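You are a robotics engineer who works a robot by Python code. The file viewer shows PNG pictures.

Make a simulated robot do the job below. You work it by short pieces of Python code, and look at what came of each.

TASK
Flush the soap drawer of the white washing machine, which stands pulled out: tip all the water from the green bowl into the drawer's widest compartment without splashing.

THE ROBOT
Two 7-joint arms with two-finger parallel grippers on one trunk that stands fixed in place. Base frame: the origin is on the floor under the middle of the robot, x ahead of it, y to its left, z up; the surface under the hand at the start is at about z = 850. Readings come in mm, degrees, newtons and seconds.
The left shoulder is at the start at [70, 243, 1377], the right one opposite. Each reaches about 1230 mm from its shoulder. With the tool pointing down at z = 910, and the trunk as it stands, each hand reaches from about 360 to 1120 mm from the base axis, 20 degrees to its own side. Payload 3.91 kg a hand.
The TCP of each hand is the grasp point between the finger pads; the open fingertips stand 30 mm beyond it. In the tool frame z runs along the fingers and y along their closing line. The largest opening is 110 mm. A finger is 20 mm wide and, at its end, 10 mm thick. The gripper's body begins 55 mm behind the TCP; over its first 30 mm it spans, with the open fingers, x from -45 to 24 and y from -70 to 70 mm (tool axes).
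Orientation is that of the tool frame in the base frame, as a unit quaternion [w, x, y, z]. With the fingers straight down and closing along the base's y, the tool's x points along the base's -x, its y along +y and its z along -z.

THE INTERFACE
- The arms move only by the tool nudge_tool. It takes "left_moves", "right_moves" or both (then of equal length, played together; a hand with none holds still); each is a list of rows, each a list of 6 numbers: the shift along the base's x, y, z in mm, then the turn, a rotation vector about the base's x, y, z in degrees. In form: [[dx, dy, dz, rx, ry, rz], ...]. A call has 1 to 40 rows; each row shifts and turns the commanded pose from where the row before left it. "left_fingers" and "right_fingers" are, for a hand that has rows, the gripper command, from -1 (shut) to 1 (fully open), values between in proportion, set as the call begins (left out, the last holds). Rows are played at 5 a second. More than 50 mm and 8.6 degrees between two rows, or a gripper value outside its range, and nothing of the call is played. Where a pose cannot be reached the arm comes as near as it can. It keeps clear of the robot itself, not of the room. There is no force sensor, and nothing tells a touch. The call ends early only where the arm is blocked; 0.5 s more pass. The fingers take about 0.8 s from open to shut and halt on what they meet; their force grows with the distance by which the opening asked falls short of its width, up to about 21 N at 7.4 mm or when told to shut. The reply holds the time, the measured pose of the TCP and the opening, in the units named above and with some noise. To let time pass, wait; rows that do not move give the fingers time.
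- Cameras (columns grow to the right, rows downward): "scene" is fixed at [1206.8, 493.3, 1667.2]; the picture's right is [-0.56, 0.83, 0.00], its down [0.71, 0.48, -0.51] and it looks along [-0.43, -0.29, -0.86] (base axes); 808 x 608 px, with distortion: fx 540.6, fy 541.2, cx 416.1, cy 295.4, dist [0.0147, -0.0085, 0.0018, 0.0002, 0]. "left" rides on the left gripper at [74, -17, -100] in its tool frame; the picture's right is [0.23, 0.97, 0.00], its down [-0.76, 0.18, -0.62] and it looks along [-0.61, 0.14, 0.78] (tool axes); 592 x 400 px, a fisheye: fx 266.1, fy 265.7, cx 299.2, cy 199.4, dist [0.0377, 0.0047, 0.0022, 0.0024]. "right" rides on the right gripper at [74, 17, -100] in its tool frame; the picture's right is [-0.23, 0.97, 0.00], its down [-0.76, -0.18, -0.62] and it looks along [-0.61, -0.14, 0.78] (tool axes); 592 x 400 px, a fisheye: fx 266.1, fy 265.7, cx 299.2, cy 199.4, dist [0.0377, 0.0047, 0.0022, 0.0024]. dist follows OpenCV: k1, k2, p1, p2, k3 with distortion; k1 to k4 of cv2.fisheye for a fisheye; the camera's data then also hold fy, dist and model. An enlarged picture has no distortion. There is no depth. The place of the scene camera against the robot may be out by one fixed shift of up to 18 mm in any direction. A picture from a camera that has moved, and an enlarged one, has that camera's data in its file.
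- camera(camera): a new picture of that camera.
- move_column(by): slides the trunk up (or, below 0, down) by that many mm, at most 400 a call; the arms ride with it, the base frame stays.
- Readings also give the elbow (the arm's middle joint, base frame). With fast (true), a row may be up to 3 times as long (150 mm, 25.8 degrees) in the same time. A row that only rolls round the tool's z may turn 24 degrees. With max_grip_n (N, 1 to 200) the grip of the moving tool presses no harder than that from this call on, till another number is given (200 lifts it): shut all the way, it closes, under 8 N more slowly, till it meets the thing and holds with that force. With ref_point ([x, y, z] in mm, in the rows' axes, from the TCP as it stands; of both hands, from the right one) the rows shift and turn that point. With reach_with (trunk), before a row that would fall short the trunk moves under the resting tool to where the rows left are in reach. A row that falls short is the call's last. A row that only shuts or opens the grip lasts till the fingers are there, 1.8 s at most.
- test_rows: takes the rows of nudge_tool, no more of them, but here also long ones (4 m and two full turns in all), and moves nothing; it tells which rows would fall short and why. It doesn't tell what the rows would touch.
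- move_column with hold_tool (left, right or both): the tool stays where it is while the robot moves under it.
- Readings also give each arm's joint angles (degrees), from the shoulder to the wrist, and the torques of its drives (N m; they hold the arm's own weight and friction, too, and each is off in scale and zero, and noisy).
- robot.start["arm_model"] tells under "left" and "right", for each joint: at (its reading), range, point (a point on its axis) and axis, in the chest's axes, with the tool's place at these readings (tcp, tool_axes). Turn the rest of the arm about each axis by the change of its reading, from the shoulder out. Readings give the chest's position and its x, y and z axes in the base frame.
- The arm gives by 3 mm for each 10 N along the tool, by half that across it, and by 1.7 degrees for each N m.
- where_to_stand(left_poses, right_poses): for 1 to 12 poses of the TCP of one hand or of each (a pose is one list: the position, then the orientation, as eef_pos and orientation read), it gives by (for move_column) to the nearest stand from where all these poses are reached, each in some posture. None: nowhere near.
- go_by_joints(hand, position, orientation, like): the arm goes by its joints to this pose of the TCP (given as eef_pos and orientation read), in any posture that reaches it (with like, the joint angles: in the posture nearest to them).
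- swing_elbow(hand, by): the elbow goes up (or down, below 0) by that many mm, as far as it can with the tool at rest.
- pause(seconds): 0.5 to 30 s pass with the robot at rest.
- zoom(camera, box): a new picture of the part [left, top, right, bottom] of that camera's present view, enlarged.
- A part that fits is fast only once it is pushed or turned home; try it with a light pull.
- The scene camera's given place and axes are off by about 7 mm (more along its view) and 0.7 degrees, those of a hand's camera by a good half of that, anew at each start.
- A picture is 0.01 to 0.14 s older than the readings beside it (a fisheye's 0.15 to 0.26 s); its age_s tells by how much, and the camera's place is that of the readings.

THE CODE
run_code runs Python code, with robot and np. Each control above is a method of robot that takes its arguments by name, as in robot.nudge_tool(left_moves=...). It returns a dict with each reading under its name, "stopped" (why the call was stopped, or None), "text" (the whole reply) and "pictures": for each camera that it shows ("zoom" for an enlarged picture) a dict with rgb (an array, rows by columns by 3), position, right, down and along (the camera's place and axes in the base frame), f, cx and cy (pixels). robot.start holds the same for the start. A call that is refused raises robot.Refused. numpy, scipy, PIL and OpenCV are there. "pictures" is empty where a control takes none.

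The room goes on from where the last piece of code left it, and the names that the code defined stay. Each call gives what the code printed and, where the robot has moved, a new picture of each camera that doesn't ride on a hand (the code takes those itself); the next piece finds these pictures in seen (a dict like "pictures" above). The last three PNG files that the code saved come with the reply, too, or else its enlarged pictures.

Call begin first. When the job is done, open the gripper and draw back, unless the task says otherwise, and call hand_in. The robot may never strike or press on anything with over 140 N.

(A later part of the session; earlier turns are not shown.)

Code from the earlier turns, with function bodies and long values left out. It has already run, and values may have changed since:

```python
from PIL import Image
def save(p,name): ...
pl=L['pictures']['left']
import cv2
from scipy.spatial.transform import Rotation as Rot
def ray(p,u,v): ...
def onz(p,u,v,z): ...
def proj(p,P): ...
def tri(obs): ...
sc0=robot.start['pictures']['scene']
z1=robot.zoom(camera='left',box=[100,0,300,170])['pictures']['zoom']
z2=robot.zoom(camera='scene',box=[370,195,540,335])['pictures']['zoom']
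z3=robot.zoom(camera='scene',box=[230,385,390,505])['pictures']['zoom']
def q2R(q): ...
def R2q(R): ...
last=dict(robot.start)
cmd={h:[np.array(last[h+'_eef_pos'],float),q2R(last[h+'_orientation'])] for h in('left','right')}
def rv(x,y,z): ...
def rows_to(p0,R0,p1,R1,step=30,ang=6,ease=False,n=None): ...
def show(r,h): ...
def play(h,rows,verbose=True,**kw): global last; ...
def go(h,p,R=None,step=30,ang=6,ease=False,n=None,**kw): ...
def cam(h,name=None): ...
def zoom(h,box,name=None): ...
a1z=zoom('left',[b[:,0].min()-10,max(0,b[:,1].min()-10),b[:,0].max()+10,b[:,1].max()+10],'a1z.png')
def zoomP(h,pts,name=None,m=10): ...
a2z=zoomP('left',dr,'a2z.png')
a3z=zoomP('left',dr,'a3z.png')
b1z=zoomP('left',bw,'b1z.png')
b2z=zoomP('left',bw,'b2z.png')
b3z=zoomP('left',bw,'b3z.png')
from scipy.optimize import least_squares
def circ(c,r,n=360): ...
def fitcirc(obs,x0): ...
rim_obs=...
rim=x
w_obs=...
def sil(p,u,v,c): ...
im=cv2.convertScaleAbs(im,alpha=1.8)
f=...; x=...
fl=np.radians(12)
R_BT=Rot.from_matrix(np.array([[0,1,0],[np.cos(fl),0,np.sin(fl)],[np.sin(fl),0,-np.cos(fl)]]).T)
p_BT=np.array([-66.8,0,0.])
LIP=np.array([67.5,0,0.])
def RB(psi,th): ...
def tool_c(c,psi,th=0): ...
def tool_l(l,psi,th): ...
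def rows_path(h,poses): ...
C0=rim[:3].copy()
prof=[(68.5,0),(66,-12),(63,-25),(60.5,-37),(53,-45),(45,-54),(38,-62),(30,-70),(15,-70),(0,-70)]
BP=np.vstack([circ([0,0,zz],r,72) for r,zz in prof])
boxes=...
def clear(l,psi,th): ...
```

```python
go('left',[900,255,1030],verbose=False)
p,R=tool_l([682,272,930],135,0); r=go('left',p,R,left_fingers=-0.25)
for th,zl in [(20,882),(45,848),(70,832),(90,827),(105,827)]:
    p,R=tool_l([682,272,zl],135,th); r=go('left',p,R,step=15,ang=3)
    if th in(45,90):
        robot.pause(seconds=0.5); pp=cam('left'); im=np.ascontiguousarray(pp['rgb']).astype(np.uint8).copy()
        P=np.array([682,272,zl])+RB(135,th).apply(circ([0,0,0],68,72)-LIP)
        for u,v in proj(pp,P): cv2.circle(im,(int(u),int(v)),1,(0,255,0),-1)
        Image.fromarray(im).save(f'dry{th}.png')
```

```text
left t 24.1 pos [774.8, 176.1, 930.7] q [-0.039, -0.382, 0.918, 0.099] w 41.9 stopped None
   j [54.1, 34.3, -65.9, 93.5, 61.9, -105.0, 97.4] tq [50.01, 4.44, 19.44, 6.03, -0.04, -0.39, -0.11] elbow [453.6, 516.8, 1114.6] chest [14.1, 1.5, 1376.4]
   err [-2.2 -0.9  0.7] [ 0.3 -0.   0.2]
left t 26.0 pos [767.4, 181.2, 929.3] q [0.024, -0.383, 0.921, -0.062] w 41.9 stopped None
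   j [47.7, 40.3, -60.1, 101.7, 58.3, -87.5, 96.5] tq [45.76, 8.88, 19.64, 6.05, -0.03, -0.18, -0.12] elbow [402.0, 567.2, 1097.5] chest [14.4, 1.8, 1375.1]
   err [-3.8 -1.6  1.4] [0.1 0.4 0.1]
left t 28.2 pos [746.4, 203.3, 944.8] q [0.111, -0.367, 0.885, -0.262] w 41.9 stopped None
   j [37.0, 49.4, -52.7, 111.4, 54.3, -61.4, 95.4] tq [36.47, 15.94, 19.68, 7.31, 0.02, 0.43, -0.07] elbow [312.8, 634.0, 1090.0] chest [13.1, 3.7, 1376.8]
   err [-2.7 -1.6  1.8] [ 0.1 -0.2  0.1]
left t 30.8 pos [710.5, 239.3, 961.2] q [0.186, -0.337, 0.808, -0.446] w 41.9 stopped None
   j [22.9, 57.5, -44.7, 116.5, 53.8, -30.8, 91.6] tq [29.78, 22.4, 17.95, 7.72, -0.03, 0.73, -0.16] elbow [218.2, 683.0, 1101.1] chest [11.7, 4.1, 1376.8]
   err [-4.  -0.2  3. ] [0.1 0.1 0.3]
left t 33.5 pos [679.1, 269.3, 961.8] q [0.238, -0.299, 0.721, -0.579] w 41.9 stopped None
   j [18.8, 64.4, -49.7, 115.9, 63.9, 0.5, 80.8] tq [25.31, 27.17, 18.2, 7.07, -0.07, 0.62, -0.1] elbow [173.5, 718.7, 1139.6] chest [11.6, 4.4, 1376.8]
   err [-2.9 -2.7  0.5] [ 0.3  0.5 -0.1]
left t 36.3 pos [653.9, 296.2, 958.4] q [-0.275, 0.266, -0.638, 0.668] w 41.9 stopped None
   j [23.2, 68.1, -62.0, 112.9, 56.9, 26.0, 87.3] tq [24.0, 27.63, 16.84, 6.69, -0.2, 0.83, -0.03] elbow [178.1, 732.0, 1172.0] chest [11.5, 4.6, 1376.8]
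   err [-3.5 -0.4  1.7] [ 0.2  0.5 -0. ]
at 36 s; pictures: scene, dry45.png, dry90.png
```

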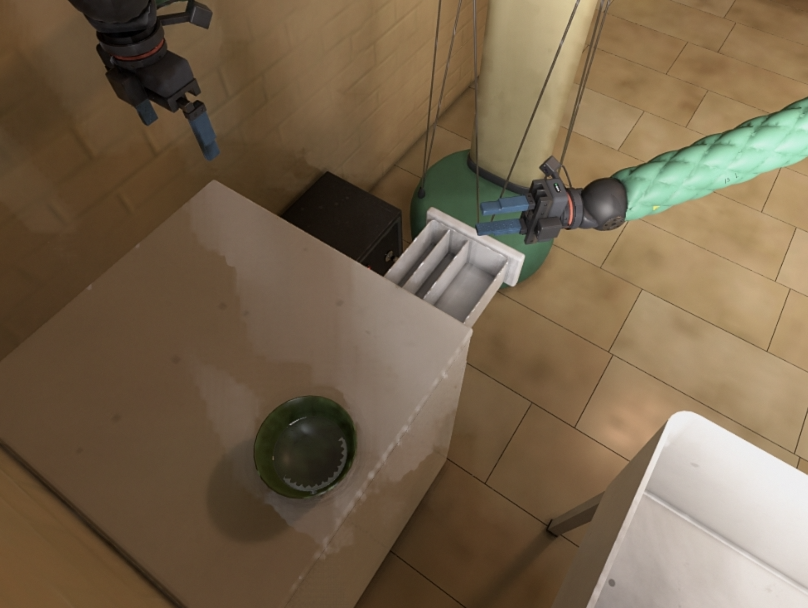

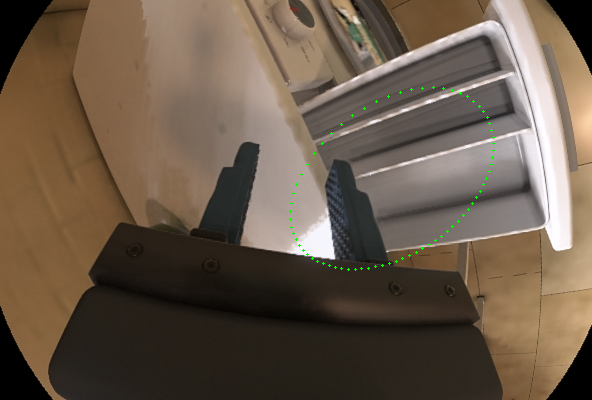

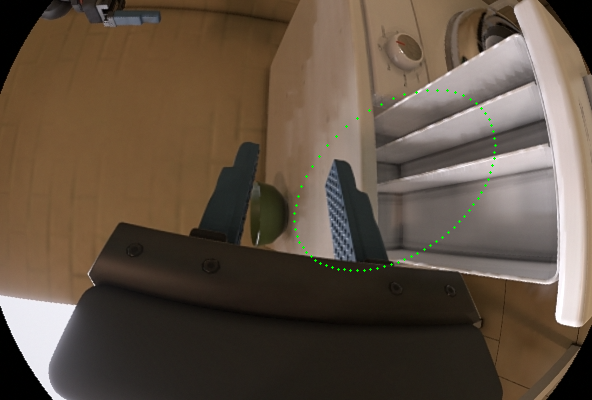

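```python
def seg(a,b,n=30): return np.linspace(a,b,n)
DM=np.vstack([seg([625,234,809],[805,234,809]),seg([625,322,809],[805,322,809]),seg([625,234,809],[625,322,809],15),seg([800,100,850],[800,345,850])])
def overlay(p,sets,name,scale=2,gain=1.0):
    im=cv2.resize(cv2.convertScaleAbs(np.ascontiguousarray(p['rgb']).astype(np.uint8),alpha=gain),None,fx=scale,fy=scale,interpolation=cv2.INTER_CUBIC)
    for P,col in sets:
        for u,v in proj(p,P):
            if abs(u)<5000 and abs(v)<5000: cv2.circle(im,(int((u+.5)*scale),int((v+.5)*scale)),1,col,-1)
    Image.fromarray(im).save(name)
d1=cam('left'); overlay(d1,[(DM,(255,0,0))],'d1.png')
# calibrate command offset
off=np.array([-2.8,-1.0,1.2]); cmd['left'][0]=cmd['left'][0]+off
p,R=tool_l([682,272,860],135,45); go('left',p,R,verbose=False)
p,R=tool_c([800,240,1000],110,0); go('left',p,R,verbose=False)
PSI0=40
pg,Rg=tool_c(C0,PSI0)
zt=Rg.apply([0,0,1])
r=go('left',pg-zt*85,Rg)
robot.pause(seconds=0.7)
g1=cam('left'); overlay(g1,[(circ(C0,68.2,90),(255,0,0)),(seg(pg-zt*85,pg+zt*30),(0,255,255))],'g1.png',gain=1.3)
```

```text
left t 45.6 pos [1046.8, 208.2, 1000.3] q [0.045, 0.418, 0.902, 0.097] w 41.9 stopped None
   j [73.1, 22.8, -76.6, 56.7, 61.2, -82.9, -16.0] tq [64.22, -0.72, 18.43, 2.25, -0.26, -0.23, -0.06] elbow [563.5, 418.3, 1234.3] chest [16.9, 1.4, 1376.1]
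   err [-0.1  0.7 -1.2] [ 0.2 -0.2  0.3]
at 46 s; pictures: scene, d1.png, g1.png
```

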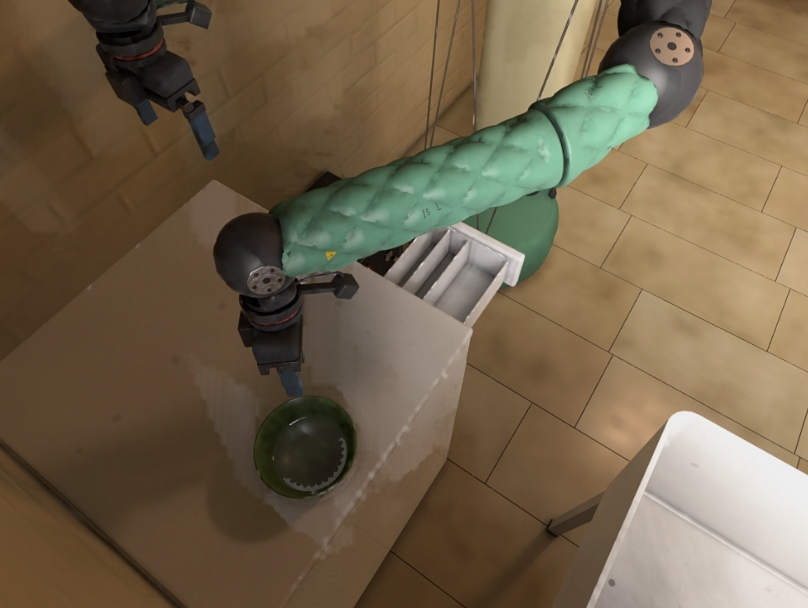

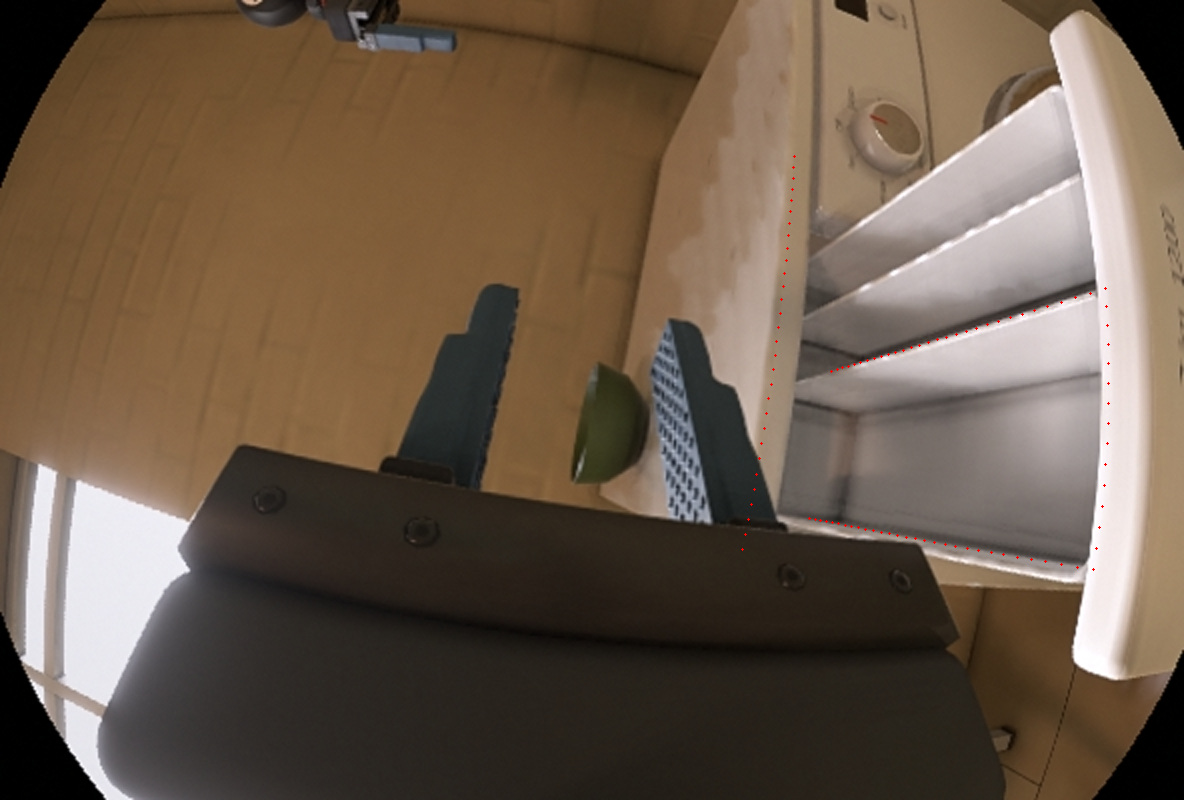

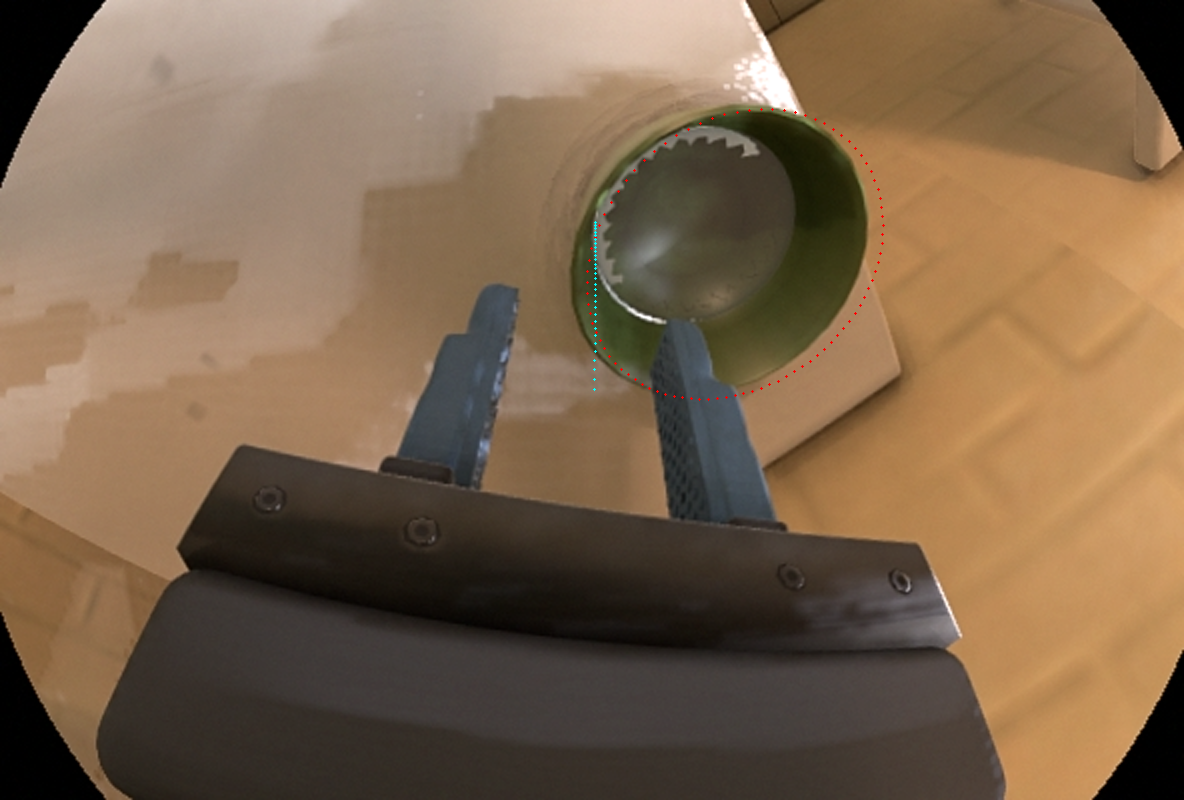

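```python
g1z=zoom('left',[230,35,450,215],'g1z.png')
pt,Rt=np.array(last['left_eef_pos']),q2R(last['left_orientation'])
rr=robot.pause(seconds=0.5); pt,Rt=np.array(rr['left_eef_pos']),q2R(rr['left_orientation'])
F=[[10,-20.95,30],[-10,-20.95,30],[10,20.95,30],[-10,20.95,30],[10,-30.95,30],[10,30.95,30]]
print(proj(g1z,pt+Rt.apply(F)))
print(Rt.inv().apply(g1z['position']-pt))
```

```text
[[ 95.8 364.3]
 [ 84.6 433.8]
 [261.8 400. ]
 [238.2 464.2]
 [ 54.1 355.3]
 [299.4 408.1]]
[  73.3  -16.3 -100.4]
at 47 s; pictures: scene, g1z.png
```

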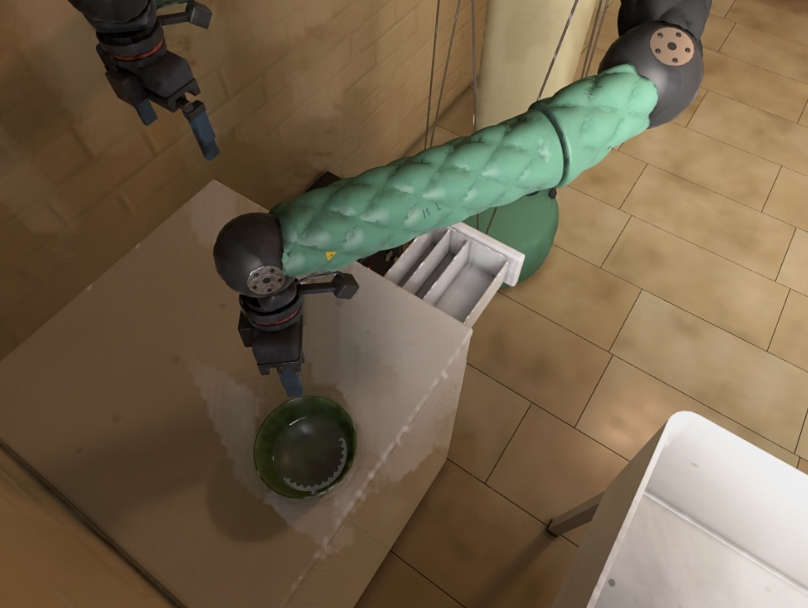

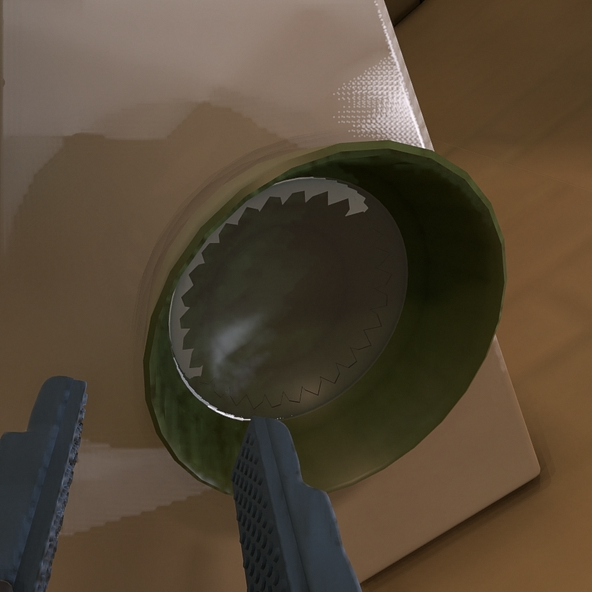

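```python
# mount correction expressed in tool frame; need tool frame for each picture (zooms share the camera axes)
ref=g1; 
def camM(p): return np.array([p['right'],p['down'],p['along']],float).T
def corr(p,x):
    M=camM(p); q=dict(p); q['position']=np.array(p['position'])+M@x[:3]
    M2=M@Rot.from_rotvec(np.radians(x[3:6])).as_matrix(); q['right'],q['down'],q['along']=M2.T
    return q
print(camM(g1z)-camM(g1))
rim_all=rim_obs+[(g1z,[(143,370),(152,308),(185,248),(232,195),(280,165),(335,145),(388,141),(435,152),(470,178),(495,215),(507,280),(496,335),(455,400),(395,458),(345,484),(200,480),(162,442)])]
feat={'div2':[(a1z,313,103),(a2z,306,197),(a3z,335,191),(z1,316,231)],'div1':[(a1z,219,76),(a2z,228,178),(a3z,242,167),(z1,248,212)],
 'mc':[(a1z,419,502),(a3z,500,550),(z1,452,512)],'mback':[(b1z,440,530),(b2z,311,513),(g1z,541,474)]}
def pl_res(p,u,v,P):
    o,d=ray(p,u,v); e=P-o; return e-d*(e@d)
def line_res(p,u,v,y,zz):
    o,d=ray(p,u,v); n=np.cross(d,[1,0,0]); n/=np.linalg.norm(n); return (np.array([0,y,zz])-o)@n
d2line=[(a1z,262,458),(a2z,210,483),(a3z,335,400),(d1,400,191),(d1,545,146)]
wlline=[(a1z,384,484),(a1z,470,180),(a2z,398,358),(a2z,447,245),(a3z,470,535),(a3z,503,260),(d1,400,259),(d1,525,284)]
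def F_all(x):
    res=list(x[:3]/2.5)+list(x[3:6]/0.35)
    c=x[6:10]
    for p,pts in rim_all:
        q=corr(p,x)
        for u,v in pts:
            o,d=ray(q,u,v); P=o+d*(c[2]-o[2])/d[2]; rad=P[:2]-c[:2]; n=np.linalg.norm(rad)
            t=np.array([-rad[1],rad[0],0])/n; nn=np.cross(t,d); nn/=np.linalg.norm(nn)
            res.append((n-c[3])*abs(nn[:2]@rad/n)/1.5)
    for i,(k,obs) in enumerate(feat.items()):
        for p,u,v in obs: res+=list(pl_res(corr(p,x),u,v,x[10+3*i:13+3*i])/(1.5 if i<2 else 3))
    for p,u,v in d2line: res.append(line_res(corr(p,x),u,v,x[11],x[12])/1.5)
    for p,u,v in wlline: res.append(line_res(corr(p,x),u,v,x[22],x[12])/1.5)
    q=corr(g1z,x); w=x[23]
    for (u,v),f in [((86,381),[w,-20.95,30]),((252,419),[w,20.95,30]),((233,470),[-w,20.95,30])]:
        res+=list(pl_res(q,u,v,pt+Rt.apply(f))/0.7)
    return np.array(res)
x0=np.r_[np.zeros(6),rim,np.concatenate([tri(o)[0] for o in feat.values()]),322,8]
s=least_squares(F_all,x0); X=s.x
np.set_printoptions(precision=2,suppress=True)
print('mount',X[:6],'rim',X[6:10],'feat',X[10:22].reshape(-1,3),X[22:],'rms',np.sqrt(np.mean(s.fun**2)))
print(s.fun)
```

```text
[[0. 0. 0.]
 [0. 0. 0.]
 [0. 0. 0.]]
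mount [ 1.75 -1.52 -4.05  0.4   0.03  0.42] rim [1106.12  262.55  915.94   68.5 ] feat [[ 618.22  236.03  812.85]
 [ 618.01  191.68  811.66]
 [ 796.08  345.74  841.09]
 [1346.93  349.13  844.85]] [322.44   8.65] rms 0.5581863207128785
[ 0.7  -0.61 -1.62  1.14  0.09  1.21 -0.16 -0.28 -0.69 -0.11 -0.21 -0.12
  0.45  0.37  0.07  0.36  0.7   0.07  0.32 -0.63 -0.13 -0.1  -0.17 -0.93
 -0.26  0.39  0.18  0.24  0.03 -0.53 -0.09 -0.07  0.44  0.51  0.98 -0.48
 -0.02  0.51  0.72  0.49  0.8   0.28  0.43  0.04 -0.06 -0.11 -0.02 -0.28
 -0.23  0.07  0.18 -1.03 -0.81 -0.91  0.2   0.47  0.35 -0.8   0.01 -0.2
  0.78  0.27 -0.87  0.62 -0.24  0.72 -0.43  0.26 -0.11 -0.41  0.08  0.03
  0.06  0.02 -0.75  0.86 -0.45  0.83 -0.51  0.35 -0.67 -0.07 -0.36  0.01
  0.04  0.    0.66  0.03  0.35  0.   -0.1  -0.02  0.17 -0.45  0.05 -0.17
  0.55 -0.03  1.33 -0.09 -0.79 -0.09 -0.29  2.12 -0.59  0.08 -0.73  0.12
 -0.14 -1.02  0.09  1.4   0.15  0.61 -0.86 -0.13 -0.65 -0.27 -0.67 -0.1 ]
at 47 s; pictures: none, as the robot has not moved
```

```python
np.set_printoptions(precision=1,suppress=True)
C0=X[6:9].copy()
pg,Rg=tool_c(C0,PSI0)
go('left',pg-zt*40,Rg,step=10,ease=True)
robot.pause(seconds=0.5)
g2=corr(cam('left'),X); overlay(g2,[(circ(C0,68.5,90),(255,0,0))],'g2.png',gain=1.3)
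```

```text
left t 48.8 pos [1050.2, 213.3, 954.7] q [0.045, 0.418, 0.902, 0.097] w 41.9 stopped None
   j [71.2, 21.8, -77.7, 53.5, 60.8, -79.4, -17.1] tq [64.2, -0.12, 17.93, 2.59, -0.34, 0.01, -0.1] elbow [563.4, 411.2, 1216.9] chest [16.7, 0.3, 1377.1]
   err [ 1.6 -1.  -0.4] [ 0.2 -0.2  0.3]
at 49 s; pictures: scene, g2.png
```

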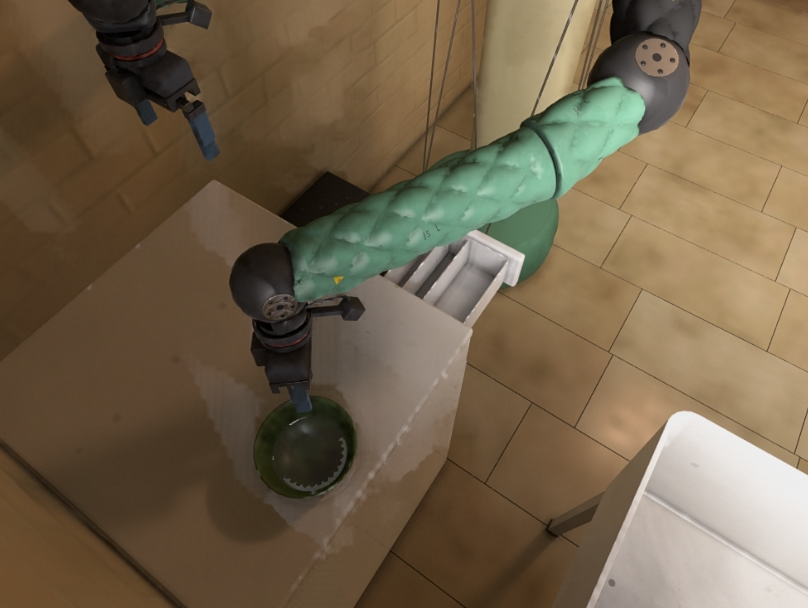

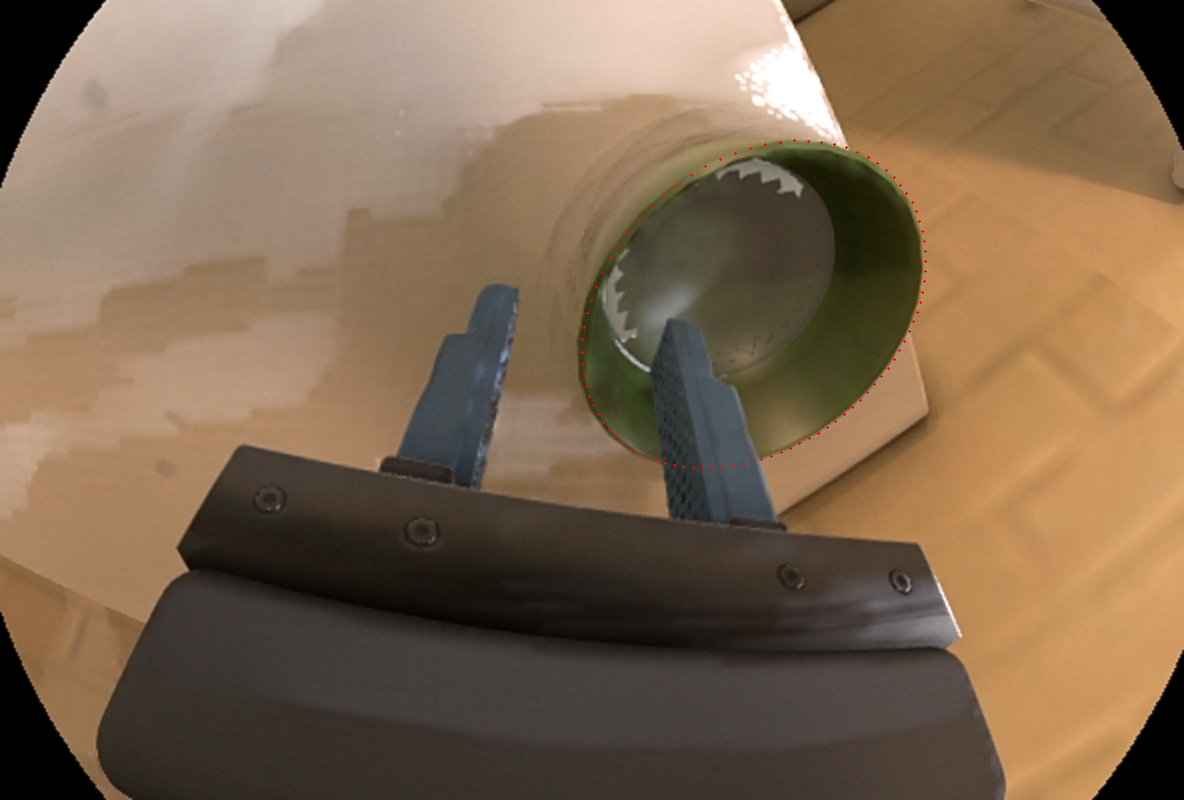

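```python
go('left',pg-zt*1,Rg,step=8,ease=True)
Z=[[0,0,0,0,0,0]]
r=play('left',Z*3,left_fingers=-0.7)
robot.pause(seconds=0.5)
g3=corr(cam('left'),X); overlay(g3,[(circ(C0,68.5,90),(255,0,0))],'g3.png',gain=1.3)
g3z=zoom('left',[250,110,370,270],'g3z.png')
```

```text
left t 51.3 pos [1055.0, 219.5, 916.4] q [0.045, 0.418, 0.902, 0.097] w 41.9 stopped None
   j [69.4, 20.1, -77.5, 49.0, 59.9, -76.5, -19.1] tq [65.25, 0.14, 16.15, 2.03, -0.32, -0.12, -0.08] elbow [559.3, 393.3, 1200.5] chest [16.8, 0.2, 1377.1]
   err [ 0.2  0.  -0.5] [ 0.2 -0.2  0.3]
left t 52.6 pos [1055.1, 219.7, 916.2] q [0.044, 0.422, 0.901, 0.096] w 16.8 stopped None
   j [69.4, 20.1, -77.4, 49.0, 60.0, -76.4, -19.6] tq [64.36, -0.77, 16.23, 2.37, -0.28, -0.07, -0.08] elbow [559.3, 393.3, 1200.5] chest [16.7, 0.2, 1377.1]
   err [ 0.3  0.2 -0.7] [ 0.2 -0.  -0.2]
at 53 s; pictures: scene, g3.png, g3z.png
```

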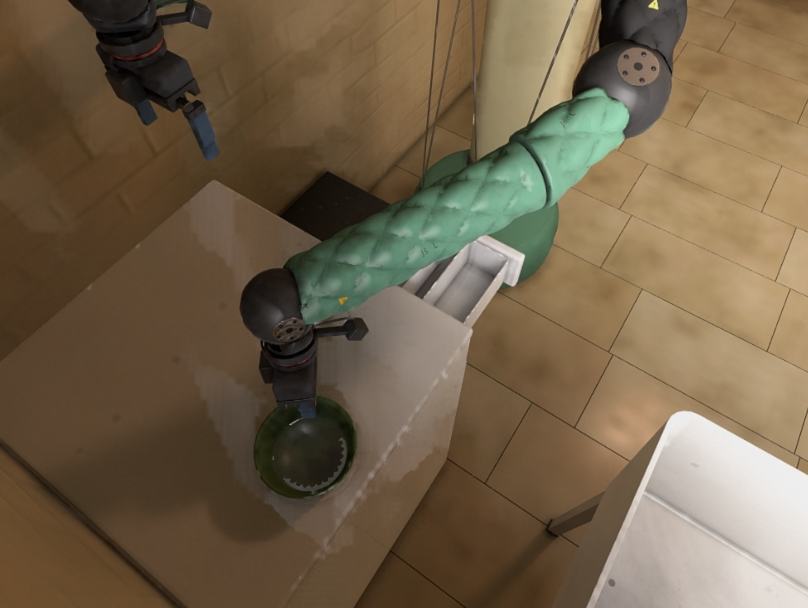

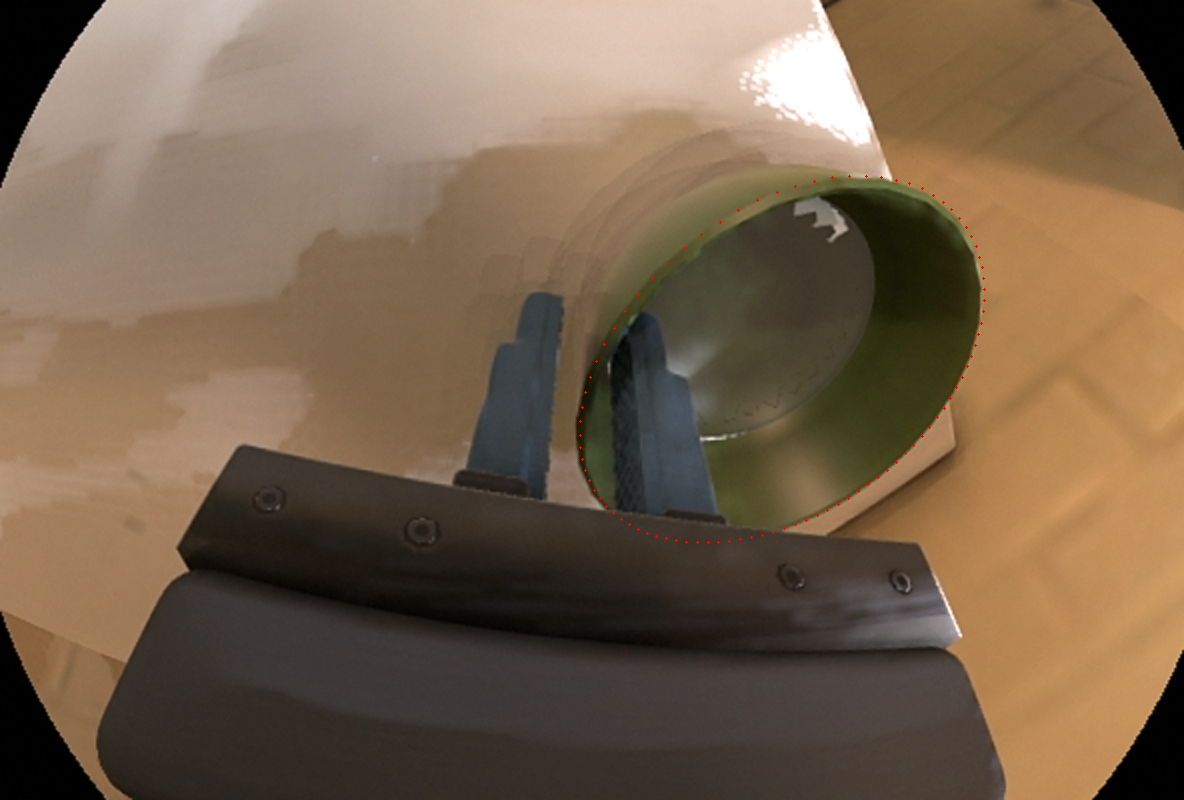

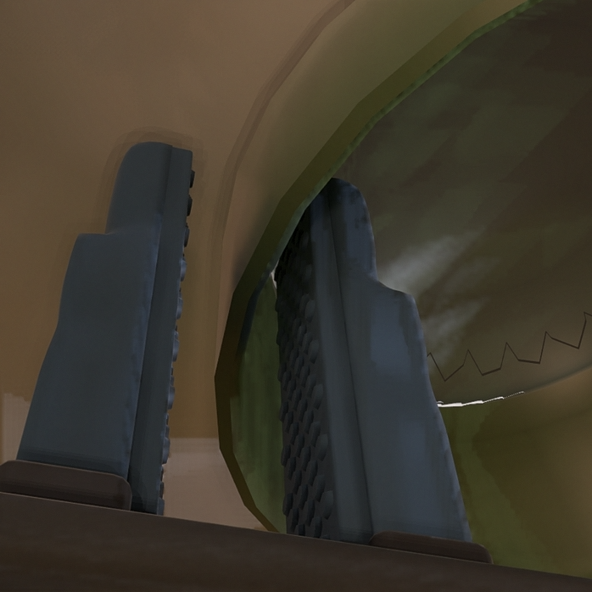

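```python
go('left',pg+zt*0.5,Rg,n=2,verbose=False)
play('left',Z*2,left_fingers=-0.85,verbose=False)
r=play('left',Z*5,left_fingers=-1)
robot.pause(seconds=0.5)
g4=corr(cam('left'),X); overlay(g4,[(circ(C0,68.5,90),(255,0,0))],'g4.png',gain=1.3)
P_GRASP=cmd['left'][0].copy(); R_GRASP=cmd['left'][1]
r=go('left',P_GRASP+[0,0,15],step=3,ease=True)
robot.pause(seconds=0.7)
g5=corr(cam('left'),X); overlay(g5,[(circ(C0+[0,0,15],68.5,90),(255,0,0))],'g5.png',gain=1.3)
```

```text
left t 56.2 pos [1055.5, 219.6, 914.6] q [0.045, 0.42, 0.901, 0.097] w 3.8 stopped None
   j [69.4, 20.0, -77.4, 48.9, 59.8, -76.3, -19.5] tq [62.69, -0.26, 14.66, 1.8, 0.01, -0.31, 0.08] elbow [557.3, 392.7, 1202.2] chest [16.8, 0.1, 1377.1]
   err [ 0.5 -0.1 -0.9] [ 0.2 -0.2  0. ]
left t 58.7 pos [1055.1, 218.7, 929.6] q [0.046, 0.418, 0.902, 0.095] w 13.7 stopped None
   j [70.2, 20.6, -77.8, 50.0, 60.8, -76.9, -19.0] tq [65.38, -0.6, 15.76, 2.37, -0.35, -0.01, -0.17] elbow [561.1, 400.6, 1212.2] chest [17.0, 0.9, 1378.4]
   err [ 0.1 -1.  -0.9] [-0.1 -0.2  0.3]
at 59 s; pictures: scene, g4.png, g5.png
```

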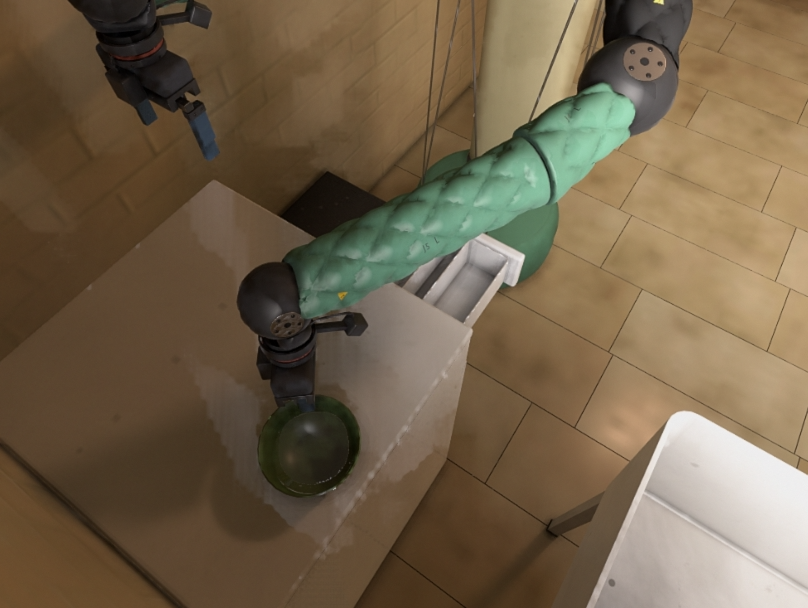

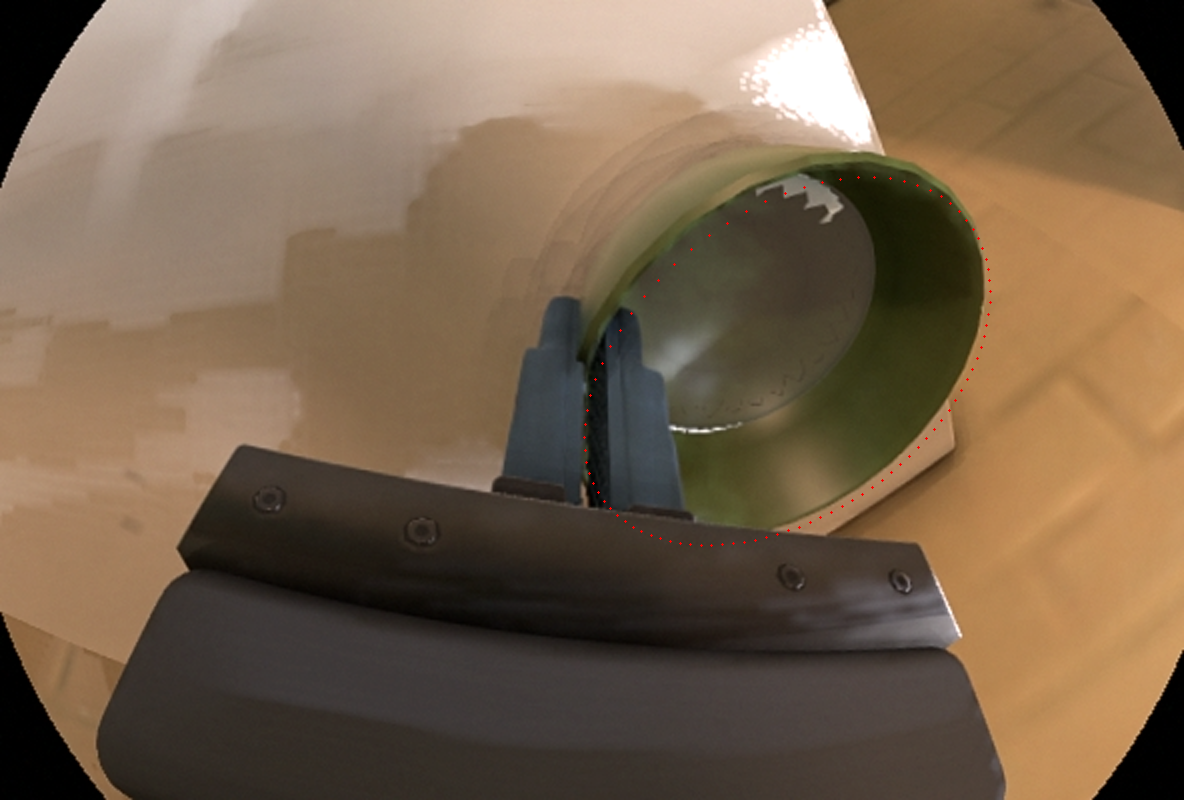

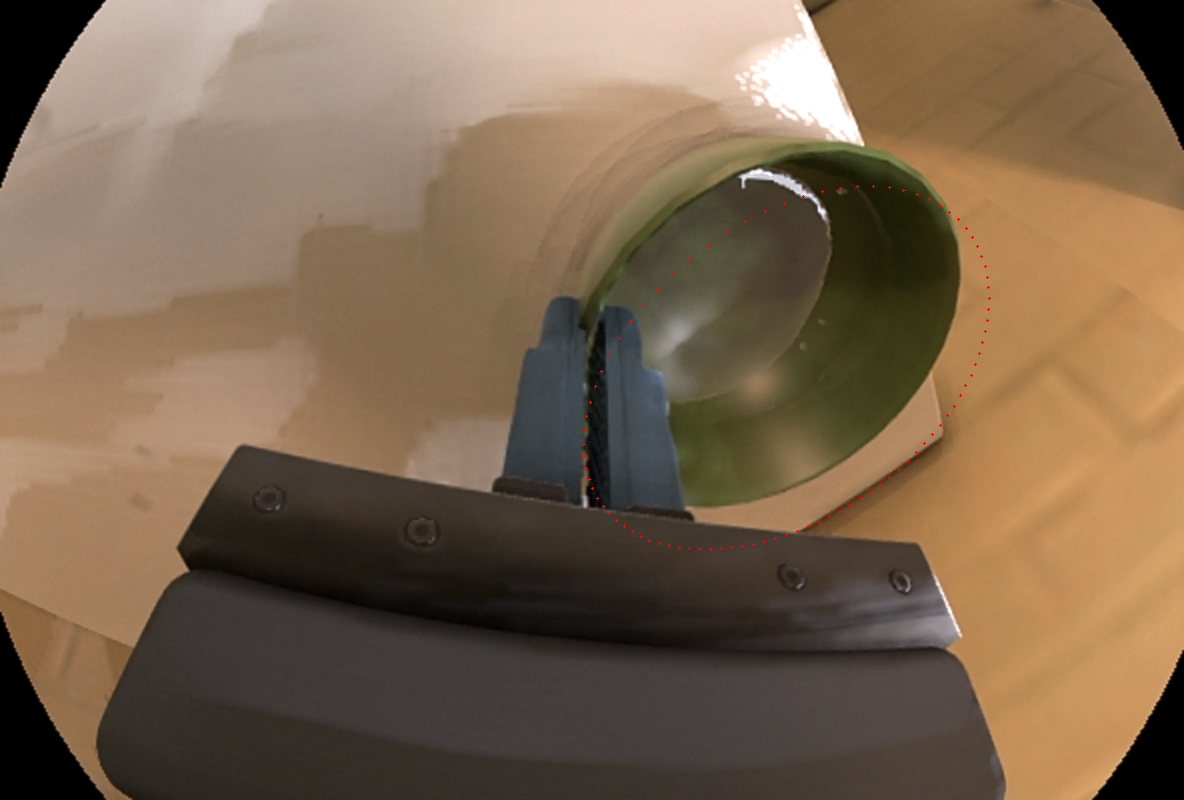

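```python
for i in range(3):
    r=robot.pause(seconds=0.5); show(r,'left')
g6=corr(cam('left'),X); overlay(g6,[(circ(C0+[0,0,15],68.5,90),(255,0,0))],'g6.png',gain=1.3)
g6z=zoom('left',[260,60,500,270],'g6z.png')
s6=zoom('scene',[230,370,390,520],'s6.png')
```

```text
left t 62.2 pos [1054.9, 218.7, 929.1] q [0.046, 0.419, 0.902, 0.096] w 3.7 stopped None
   j [70.2, 20.7, -77.9, 50.1, 60.7, -76.9, -18.9] tq [65.02, 1.47, 16.24, 2.77, -0.47, -0.1, -0.17] elbow [562.4, 398.7, 1212.4] chest [17.2, 1.0, 1378.4]
   err [-0.1 -1.  -1.4] [ 0.  -0.3  0.2]
left t 62.7 pos [1054.9, 218.7, 929.1] q [0.046, 0.419, 0.902, 0.096] w 3.7 stopped None
   j [70.2, 20.7, -77.9, 50.1, 60.7, -76.9, -18.9] tq [64.8, 0.83, 16.47, 1.93, -0.37, -0.14, -0.13] elbow [562.4, 398.7, 1212.4] chest [17.2, 1.0, 1378.4]
   err [-0.1 -1.  -1.4] [ 0.  -0.3  0.2]
left t 63.2 pos [1054.9, 218.7, 929.1] q [0.046, 0.419, 0.902, 0.096] w 3.7 stopped None
   j [70.2, 20.7, -77.9, 50.1, 60.7, -76.9, -18.9] tq [65.68, 0.73, 17.38, 2.01, -0.4, -0.22, -0.06] elbow [562.4, 398.7, 1212.4] chest [17.2, 1.0, 1378.4]
   err [-0.1 -1.  -1.4] [ 0.  -0.3  0.2]
at 63 s; pictures: scene, g6.png, g6z.png, s6.png
```

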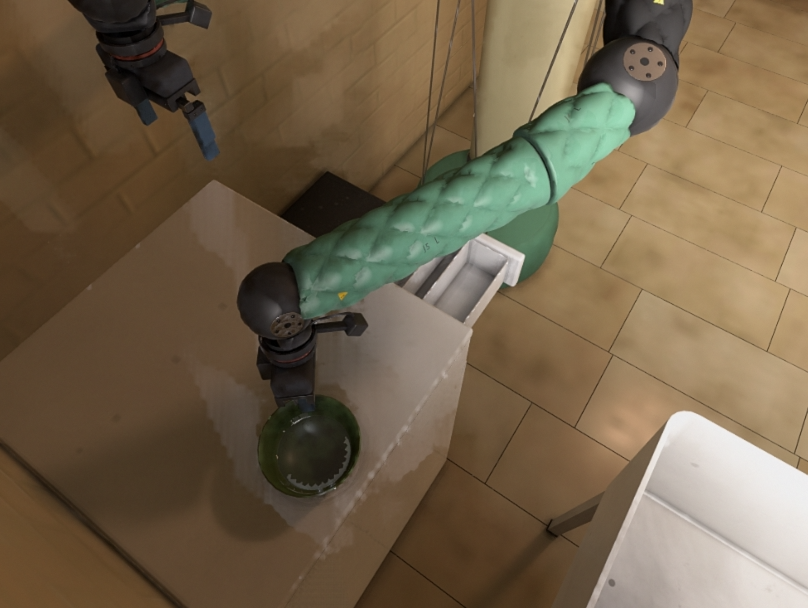

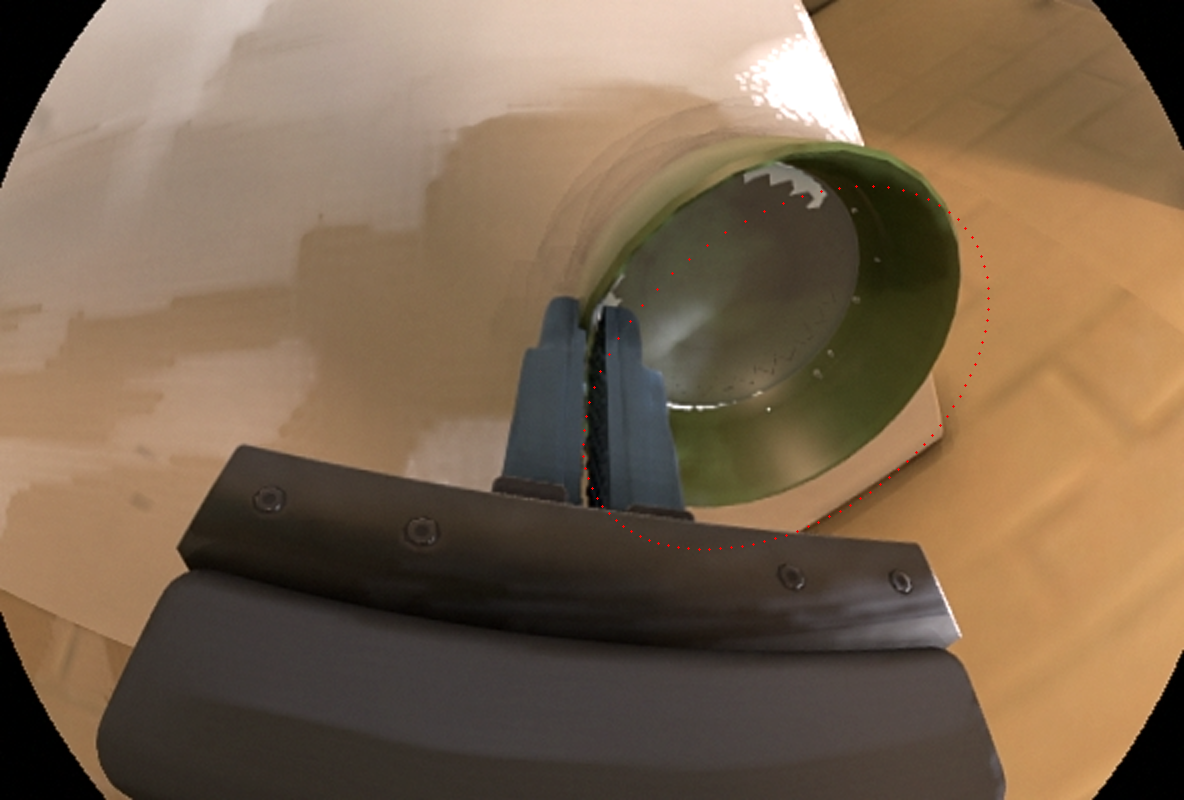

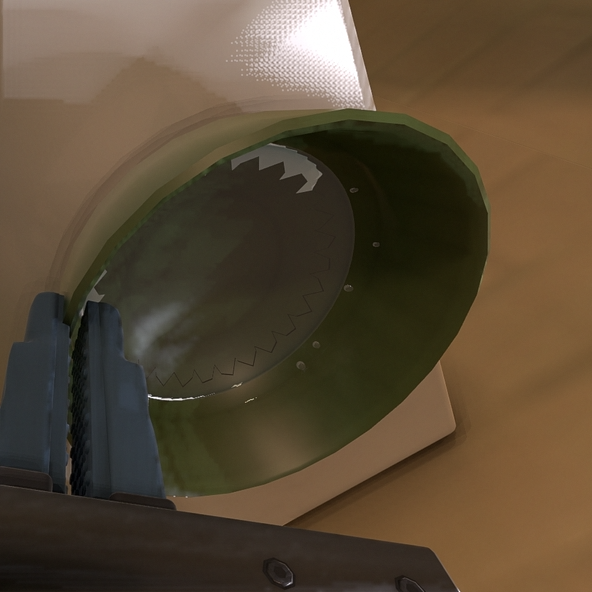

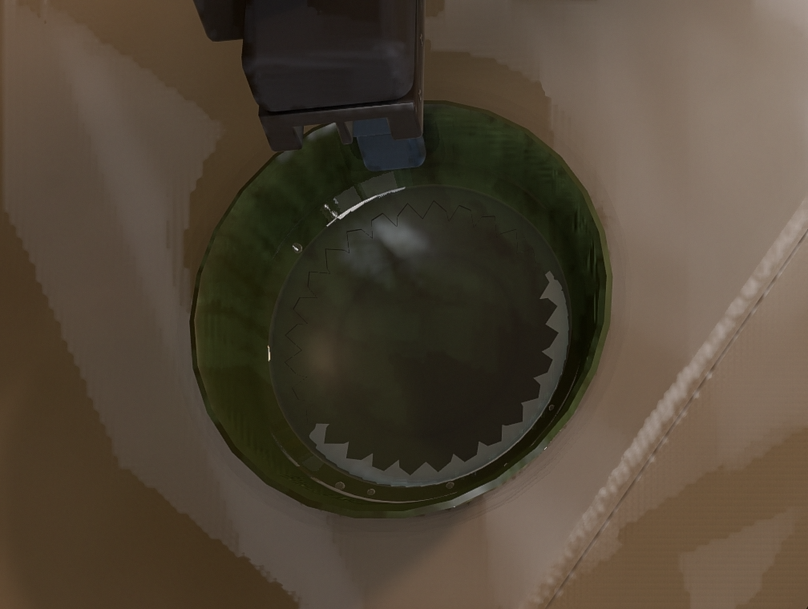

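```python
def fitpose(obs,c0,R=68.5,n0=(0,0)):
    def f(x):
        Rr=rv(x[3],x[4],0); nrm=Rr.apply([0,0,1]); res=[]
        for p,pts in obs:
            for u,v in pts:
                o,d=ray(p,u,v); P=o+d*((x[:3]-o)@nrm)/(d@nrm); rad=P-x[:3]; n=np.linalg.norm(rad)
                t=np.cross(nrm,rad)/n; nn=np.cross(t,d); nn/=np.linalg.norm(nn)
                res.append((n-R)*abs(nn@rad/n))
        return np.array(res)
    s=least_squares(f,np.r_[c0,n0]); return s.x,s.fun
p6=[(70,301),(110,238),(170,185),(235,143),(290,119),(347,108),(405,114),(450,136),(478,170),(490,220),(484,268),(460,330),(415,395),(350,450),(280,482),(200,496)]
print(fitpose([(corr(g6z,X),p6)],C0))
p4=[(u/2-.5,v/2-.5) for u,v in [(582,345),(620,282),(680,220),(750,175),(810,156),(870,153),(920,168),(960,200),(980,245),(984,300),(968,370),(930,430),(880,480),(820,515)]]
print(fitpose([(g4,p4)],C0))
ps3=[(121,340),(160,198),(260,98),(405,55),(520,88),(610,175),(641,290),(600,440),(490,545),(370,575),(240,548),(150,455)]
ps6=[(191,320),(203,255),(235,195),(278,152),(440,100),(520,122),(585,180),(612,260),(598,360),(545,450),(470,505),(380,518),(290,495),(215,420)]
print(fitpose([(z3,ps3)],C0)); print(fitpose([(s6,ps6)],C0))
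```

```text
(array([1101.9,  265.9,  915.3,   -0.2,   -1.3]), array([ 0.7,  0.3, -0.9, -0.7, -0.1,  0.3,  0.4,  0.4,  0.3, -0.2, -0.7,
       -0.6,  0.4,  1. ,  0.1, -0.8]))
(array([1099.8,  262.3,  915.9,   -0.9,   -1.9]), array([ 0.3, -0.2, -0.3, -0. , -0.1,  0.1,  0.2,  0.4, -0.3, -0.6,  0.3,
        0.2,  0.4, -0.5]))
(array([1122.3,  256.9,  936.4,   -4.7,    0.6]), array([-0. , -0. , -0.2,  0.5, -0.4,  0.1, -0. ,  0.1,  0.2, -0.5,  0.3,
        0. ]))
(array([1118.7,  263.5,  947.7,   -0.9,    0.5]), array([ 0.2,  0.4,  0.3, -0.3, -0.6,  0.2,  0.8, -0. , -1.1,  0. ,  1.2,
       -0.3, -0.4, -0.3]))
at 63 s; pictures: none, as the robot has not moved
```

```python
play('left',Z*3,left_fingers=-0.7)
go('left',P_GRASP+zt*1.5,R_GRASP,step=5,ease=True)
play('left',Z*2,left_fingers=-0.85,verbose=False)
r=play('left',Z*6,left_fingers=-1)
P_GRASP2=cmd['left'][0].copy()
robot.pause(seconds=0.5)
h0=zoom('left',[260,60,500,270],'h0.png')
for i in range(4):
    r=play('left',[[0,0,1,0,0,0]]*2,verbose=False)
    print(r['time_s'],r['left_eef_pos'],r['left_gripper_width'],r['left_joint torques'])
    if r['left_gripper_width']>6.5: break
for i in range(3):
    r=robot.pause(seconds=0.7); print(r['time_s'],r['left_eef_pos'],r['left_gripper_width'],r['left_joint torques'])
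h1=zoom('left',[260,60,500,270],'h1.png')
```

```text
left t 64.2 pos [1055.4, 220.1, 930.0] q [0.046, 0.419, 0.902, 0.096] w 16.7 stopped None
   j [70.2, 20.6, -77.8, 49.8, 60.8, -76.9, -19.1] tq [64.42, -0.97, 16.4, 1.88, -0.32, -0.13, -0.11] elbow [560.7, 395.9, 1212.0] chest [17.1, 1.1, 1378.4]
   err [ 0.4  0.4 -0.5] [ 0.  -0.3  0.2]
left t 65.7 pos [1054.5, 220.0, 913.9] q [0.045, 0.42, 0.902, 0.096] w 16.7 stopped None
   j [69.4, 20.0, -77.8, 48.6, 60.4, -75.8, -19.5] tq [64.61, -0.27, 16.21, 1.8, -0.3, -0.11, -0.07] elbow [560.7, 392.4, 1202.0] chest [17.2, 1.0, 1378.4]
   err [-0.8  0.1 -0.1] [ 0.1 -0.1  0.1]
left t 68.3 pos [1054.7, 220.1, 914.2] q [0.046, 0.419, 0.902, 0.096] w 3.9 stopped None
   j [69.4, 19.8, -77.8, 48.3, 60.3, -75.8, -19.5] tq [62.94, -1.34, 15.43, 2.45, -0.2, 0.18, -0.1] elbow [558.4, 389.6, 1201.3] chest [16.5, 0.9, 1378.4]
   err [-0.6  0.2  0.2] [ 0.  -0.3  0.2]
69.6 [1055.5, 221.8, 914.8] 3.9 [67.06, 0.16, 16.98, 3.04, -0.38, -0.19, -0.03]
70.2 [1055.5, 220.1, 916.8] 3.9 [68.91, 0.16, 17.78, 3.44, -0.63, -0.11, -0.2]
70.9 [1055.2, 221.7, 918.5] 3.9 [69.17, -0.16, 17.91, 3.16, -0.64, 0.05, -0.03]
72.0 [1056.2, 219.6, 921.1] 3.9 [69.33, -0.39, 17.17, 2.11, -0.54, 0.0, -0.14]
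72.7 [1055.5, 220.6, 922.9] 3.9 [68.96, 0.63, 17.54, 2.96, -0.63, -0.09, -0.09]
73.4 [1055.5, 220.7, 922.9] 3.9 [68.79, -0.07, 17.22, 3.5, -0.69, 0.08, -0.1]
74.1 [1055.5, 220.7, 922.9] 3.9 [69.31, -0.15, 17.86, 3.31, -0.67, 0.03, -0.05]
at 74 s; pictures: scene, h0.png, h1.png
```

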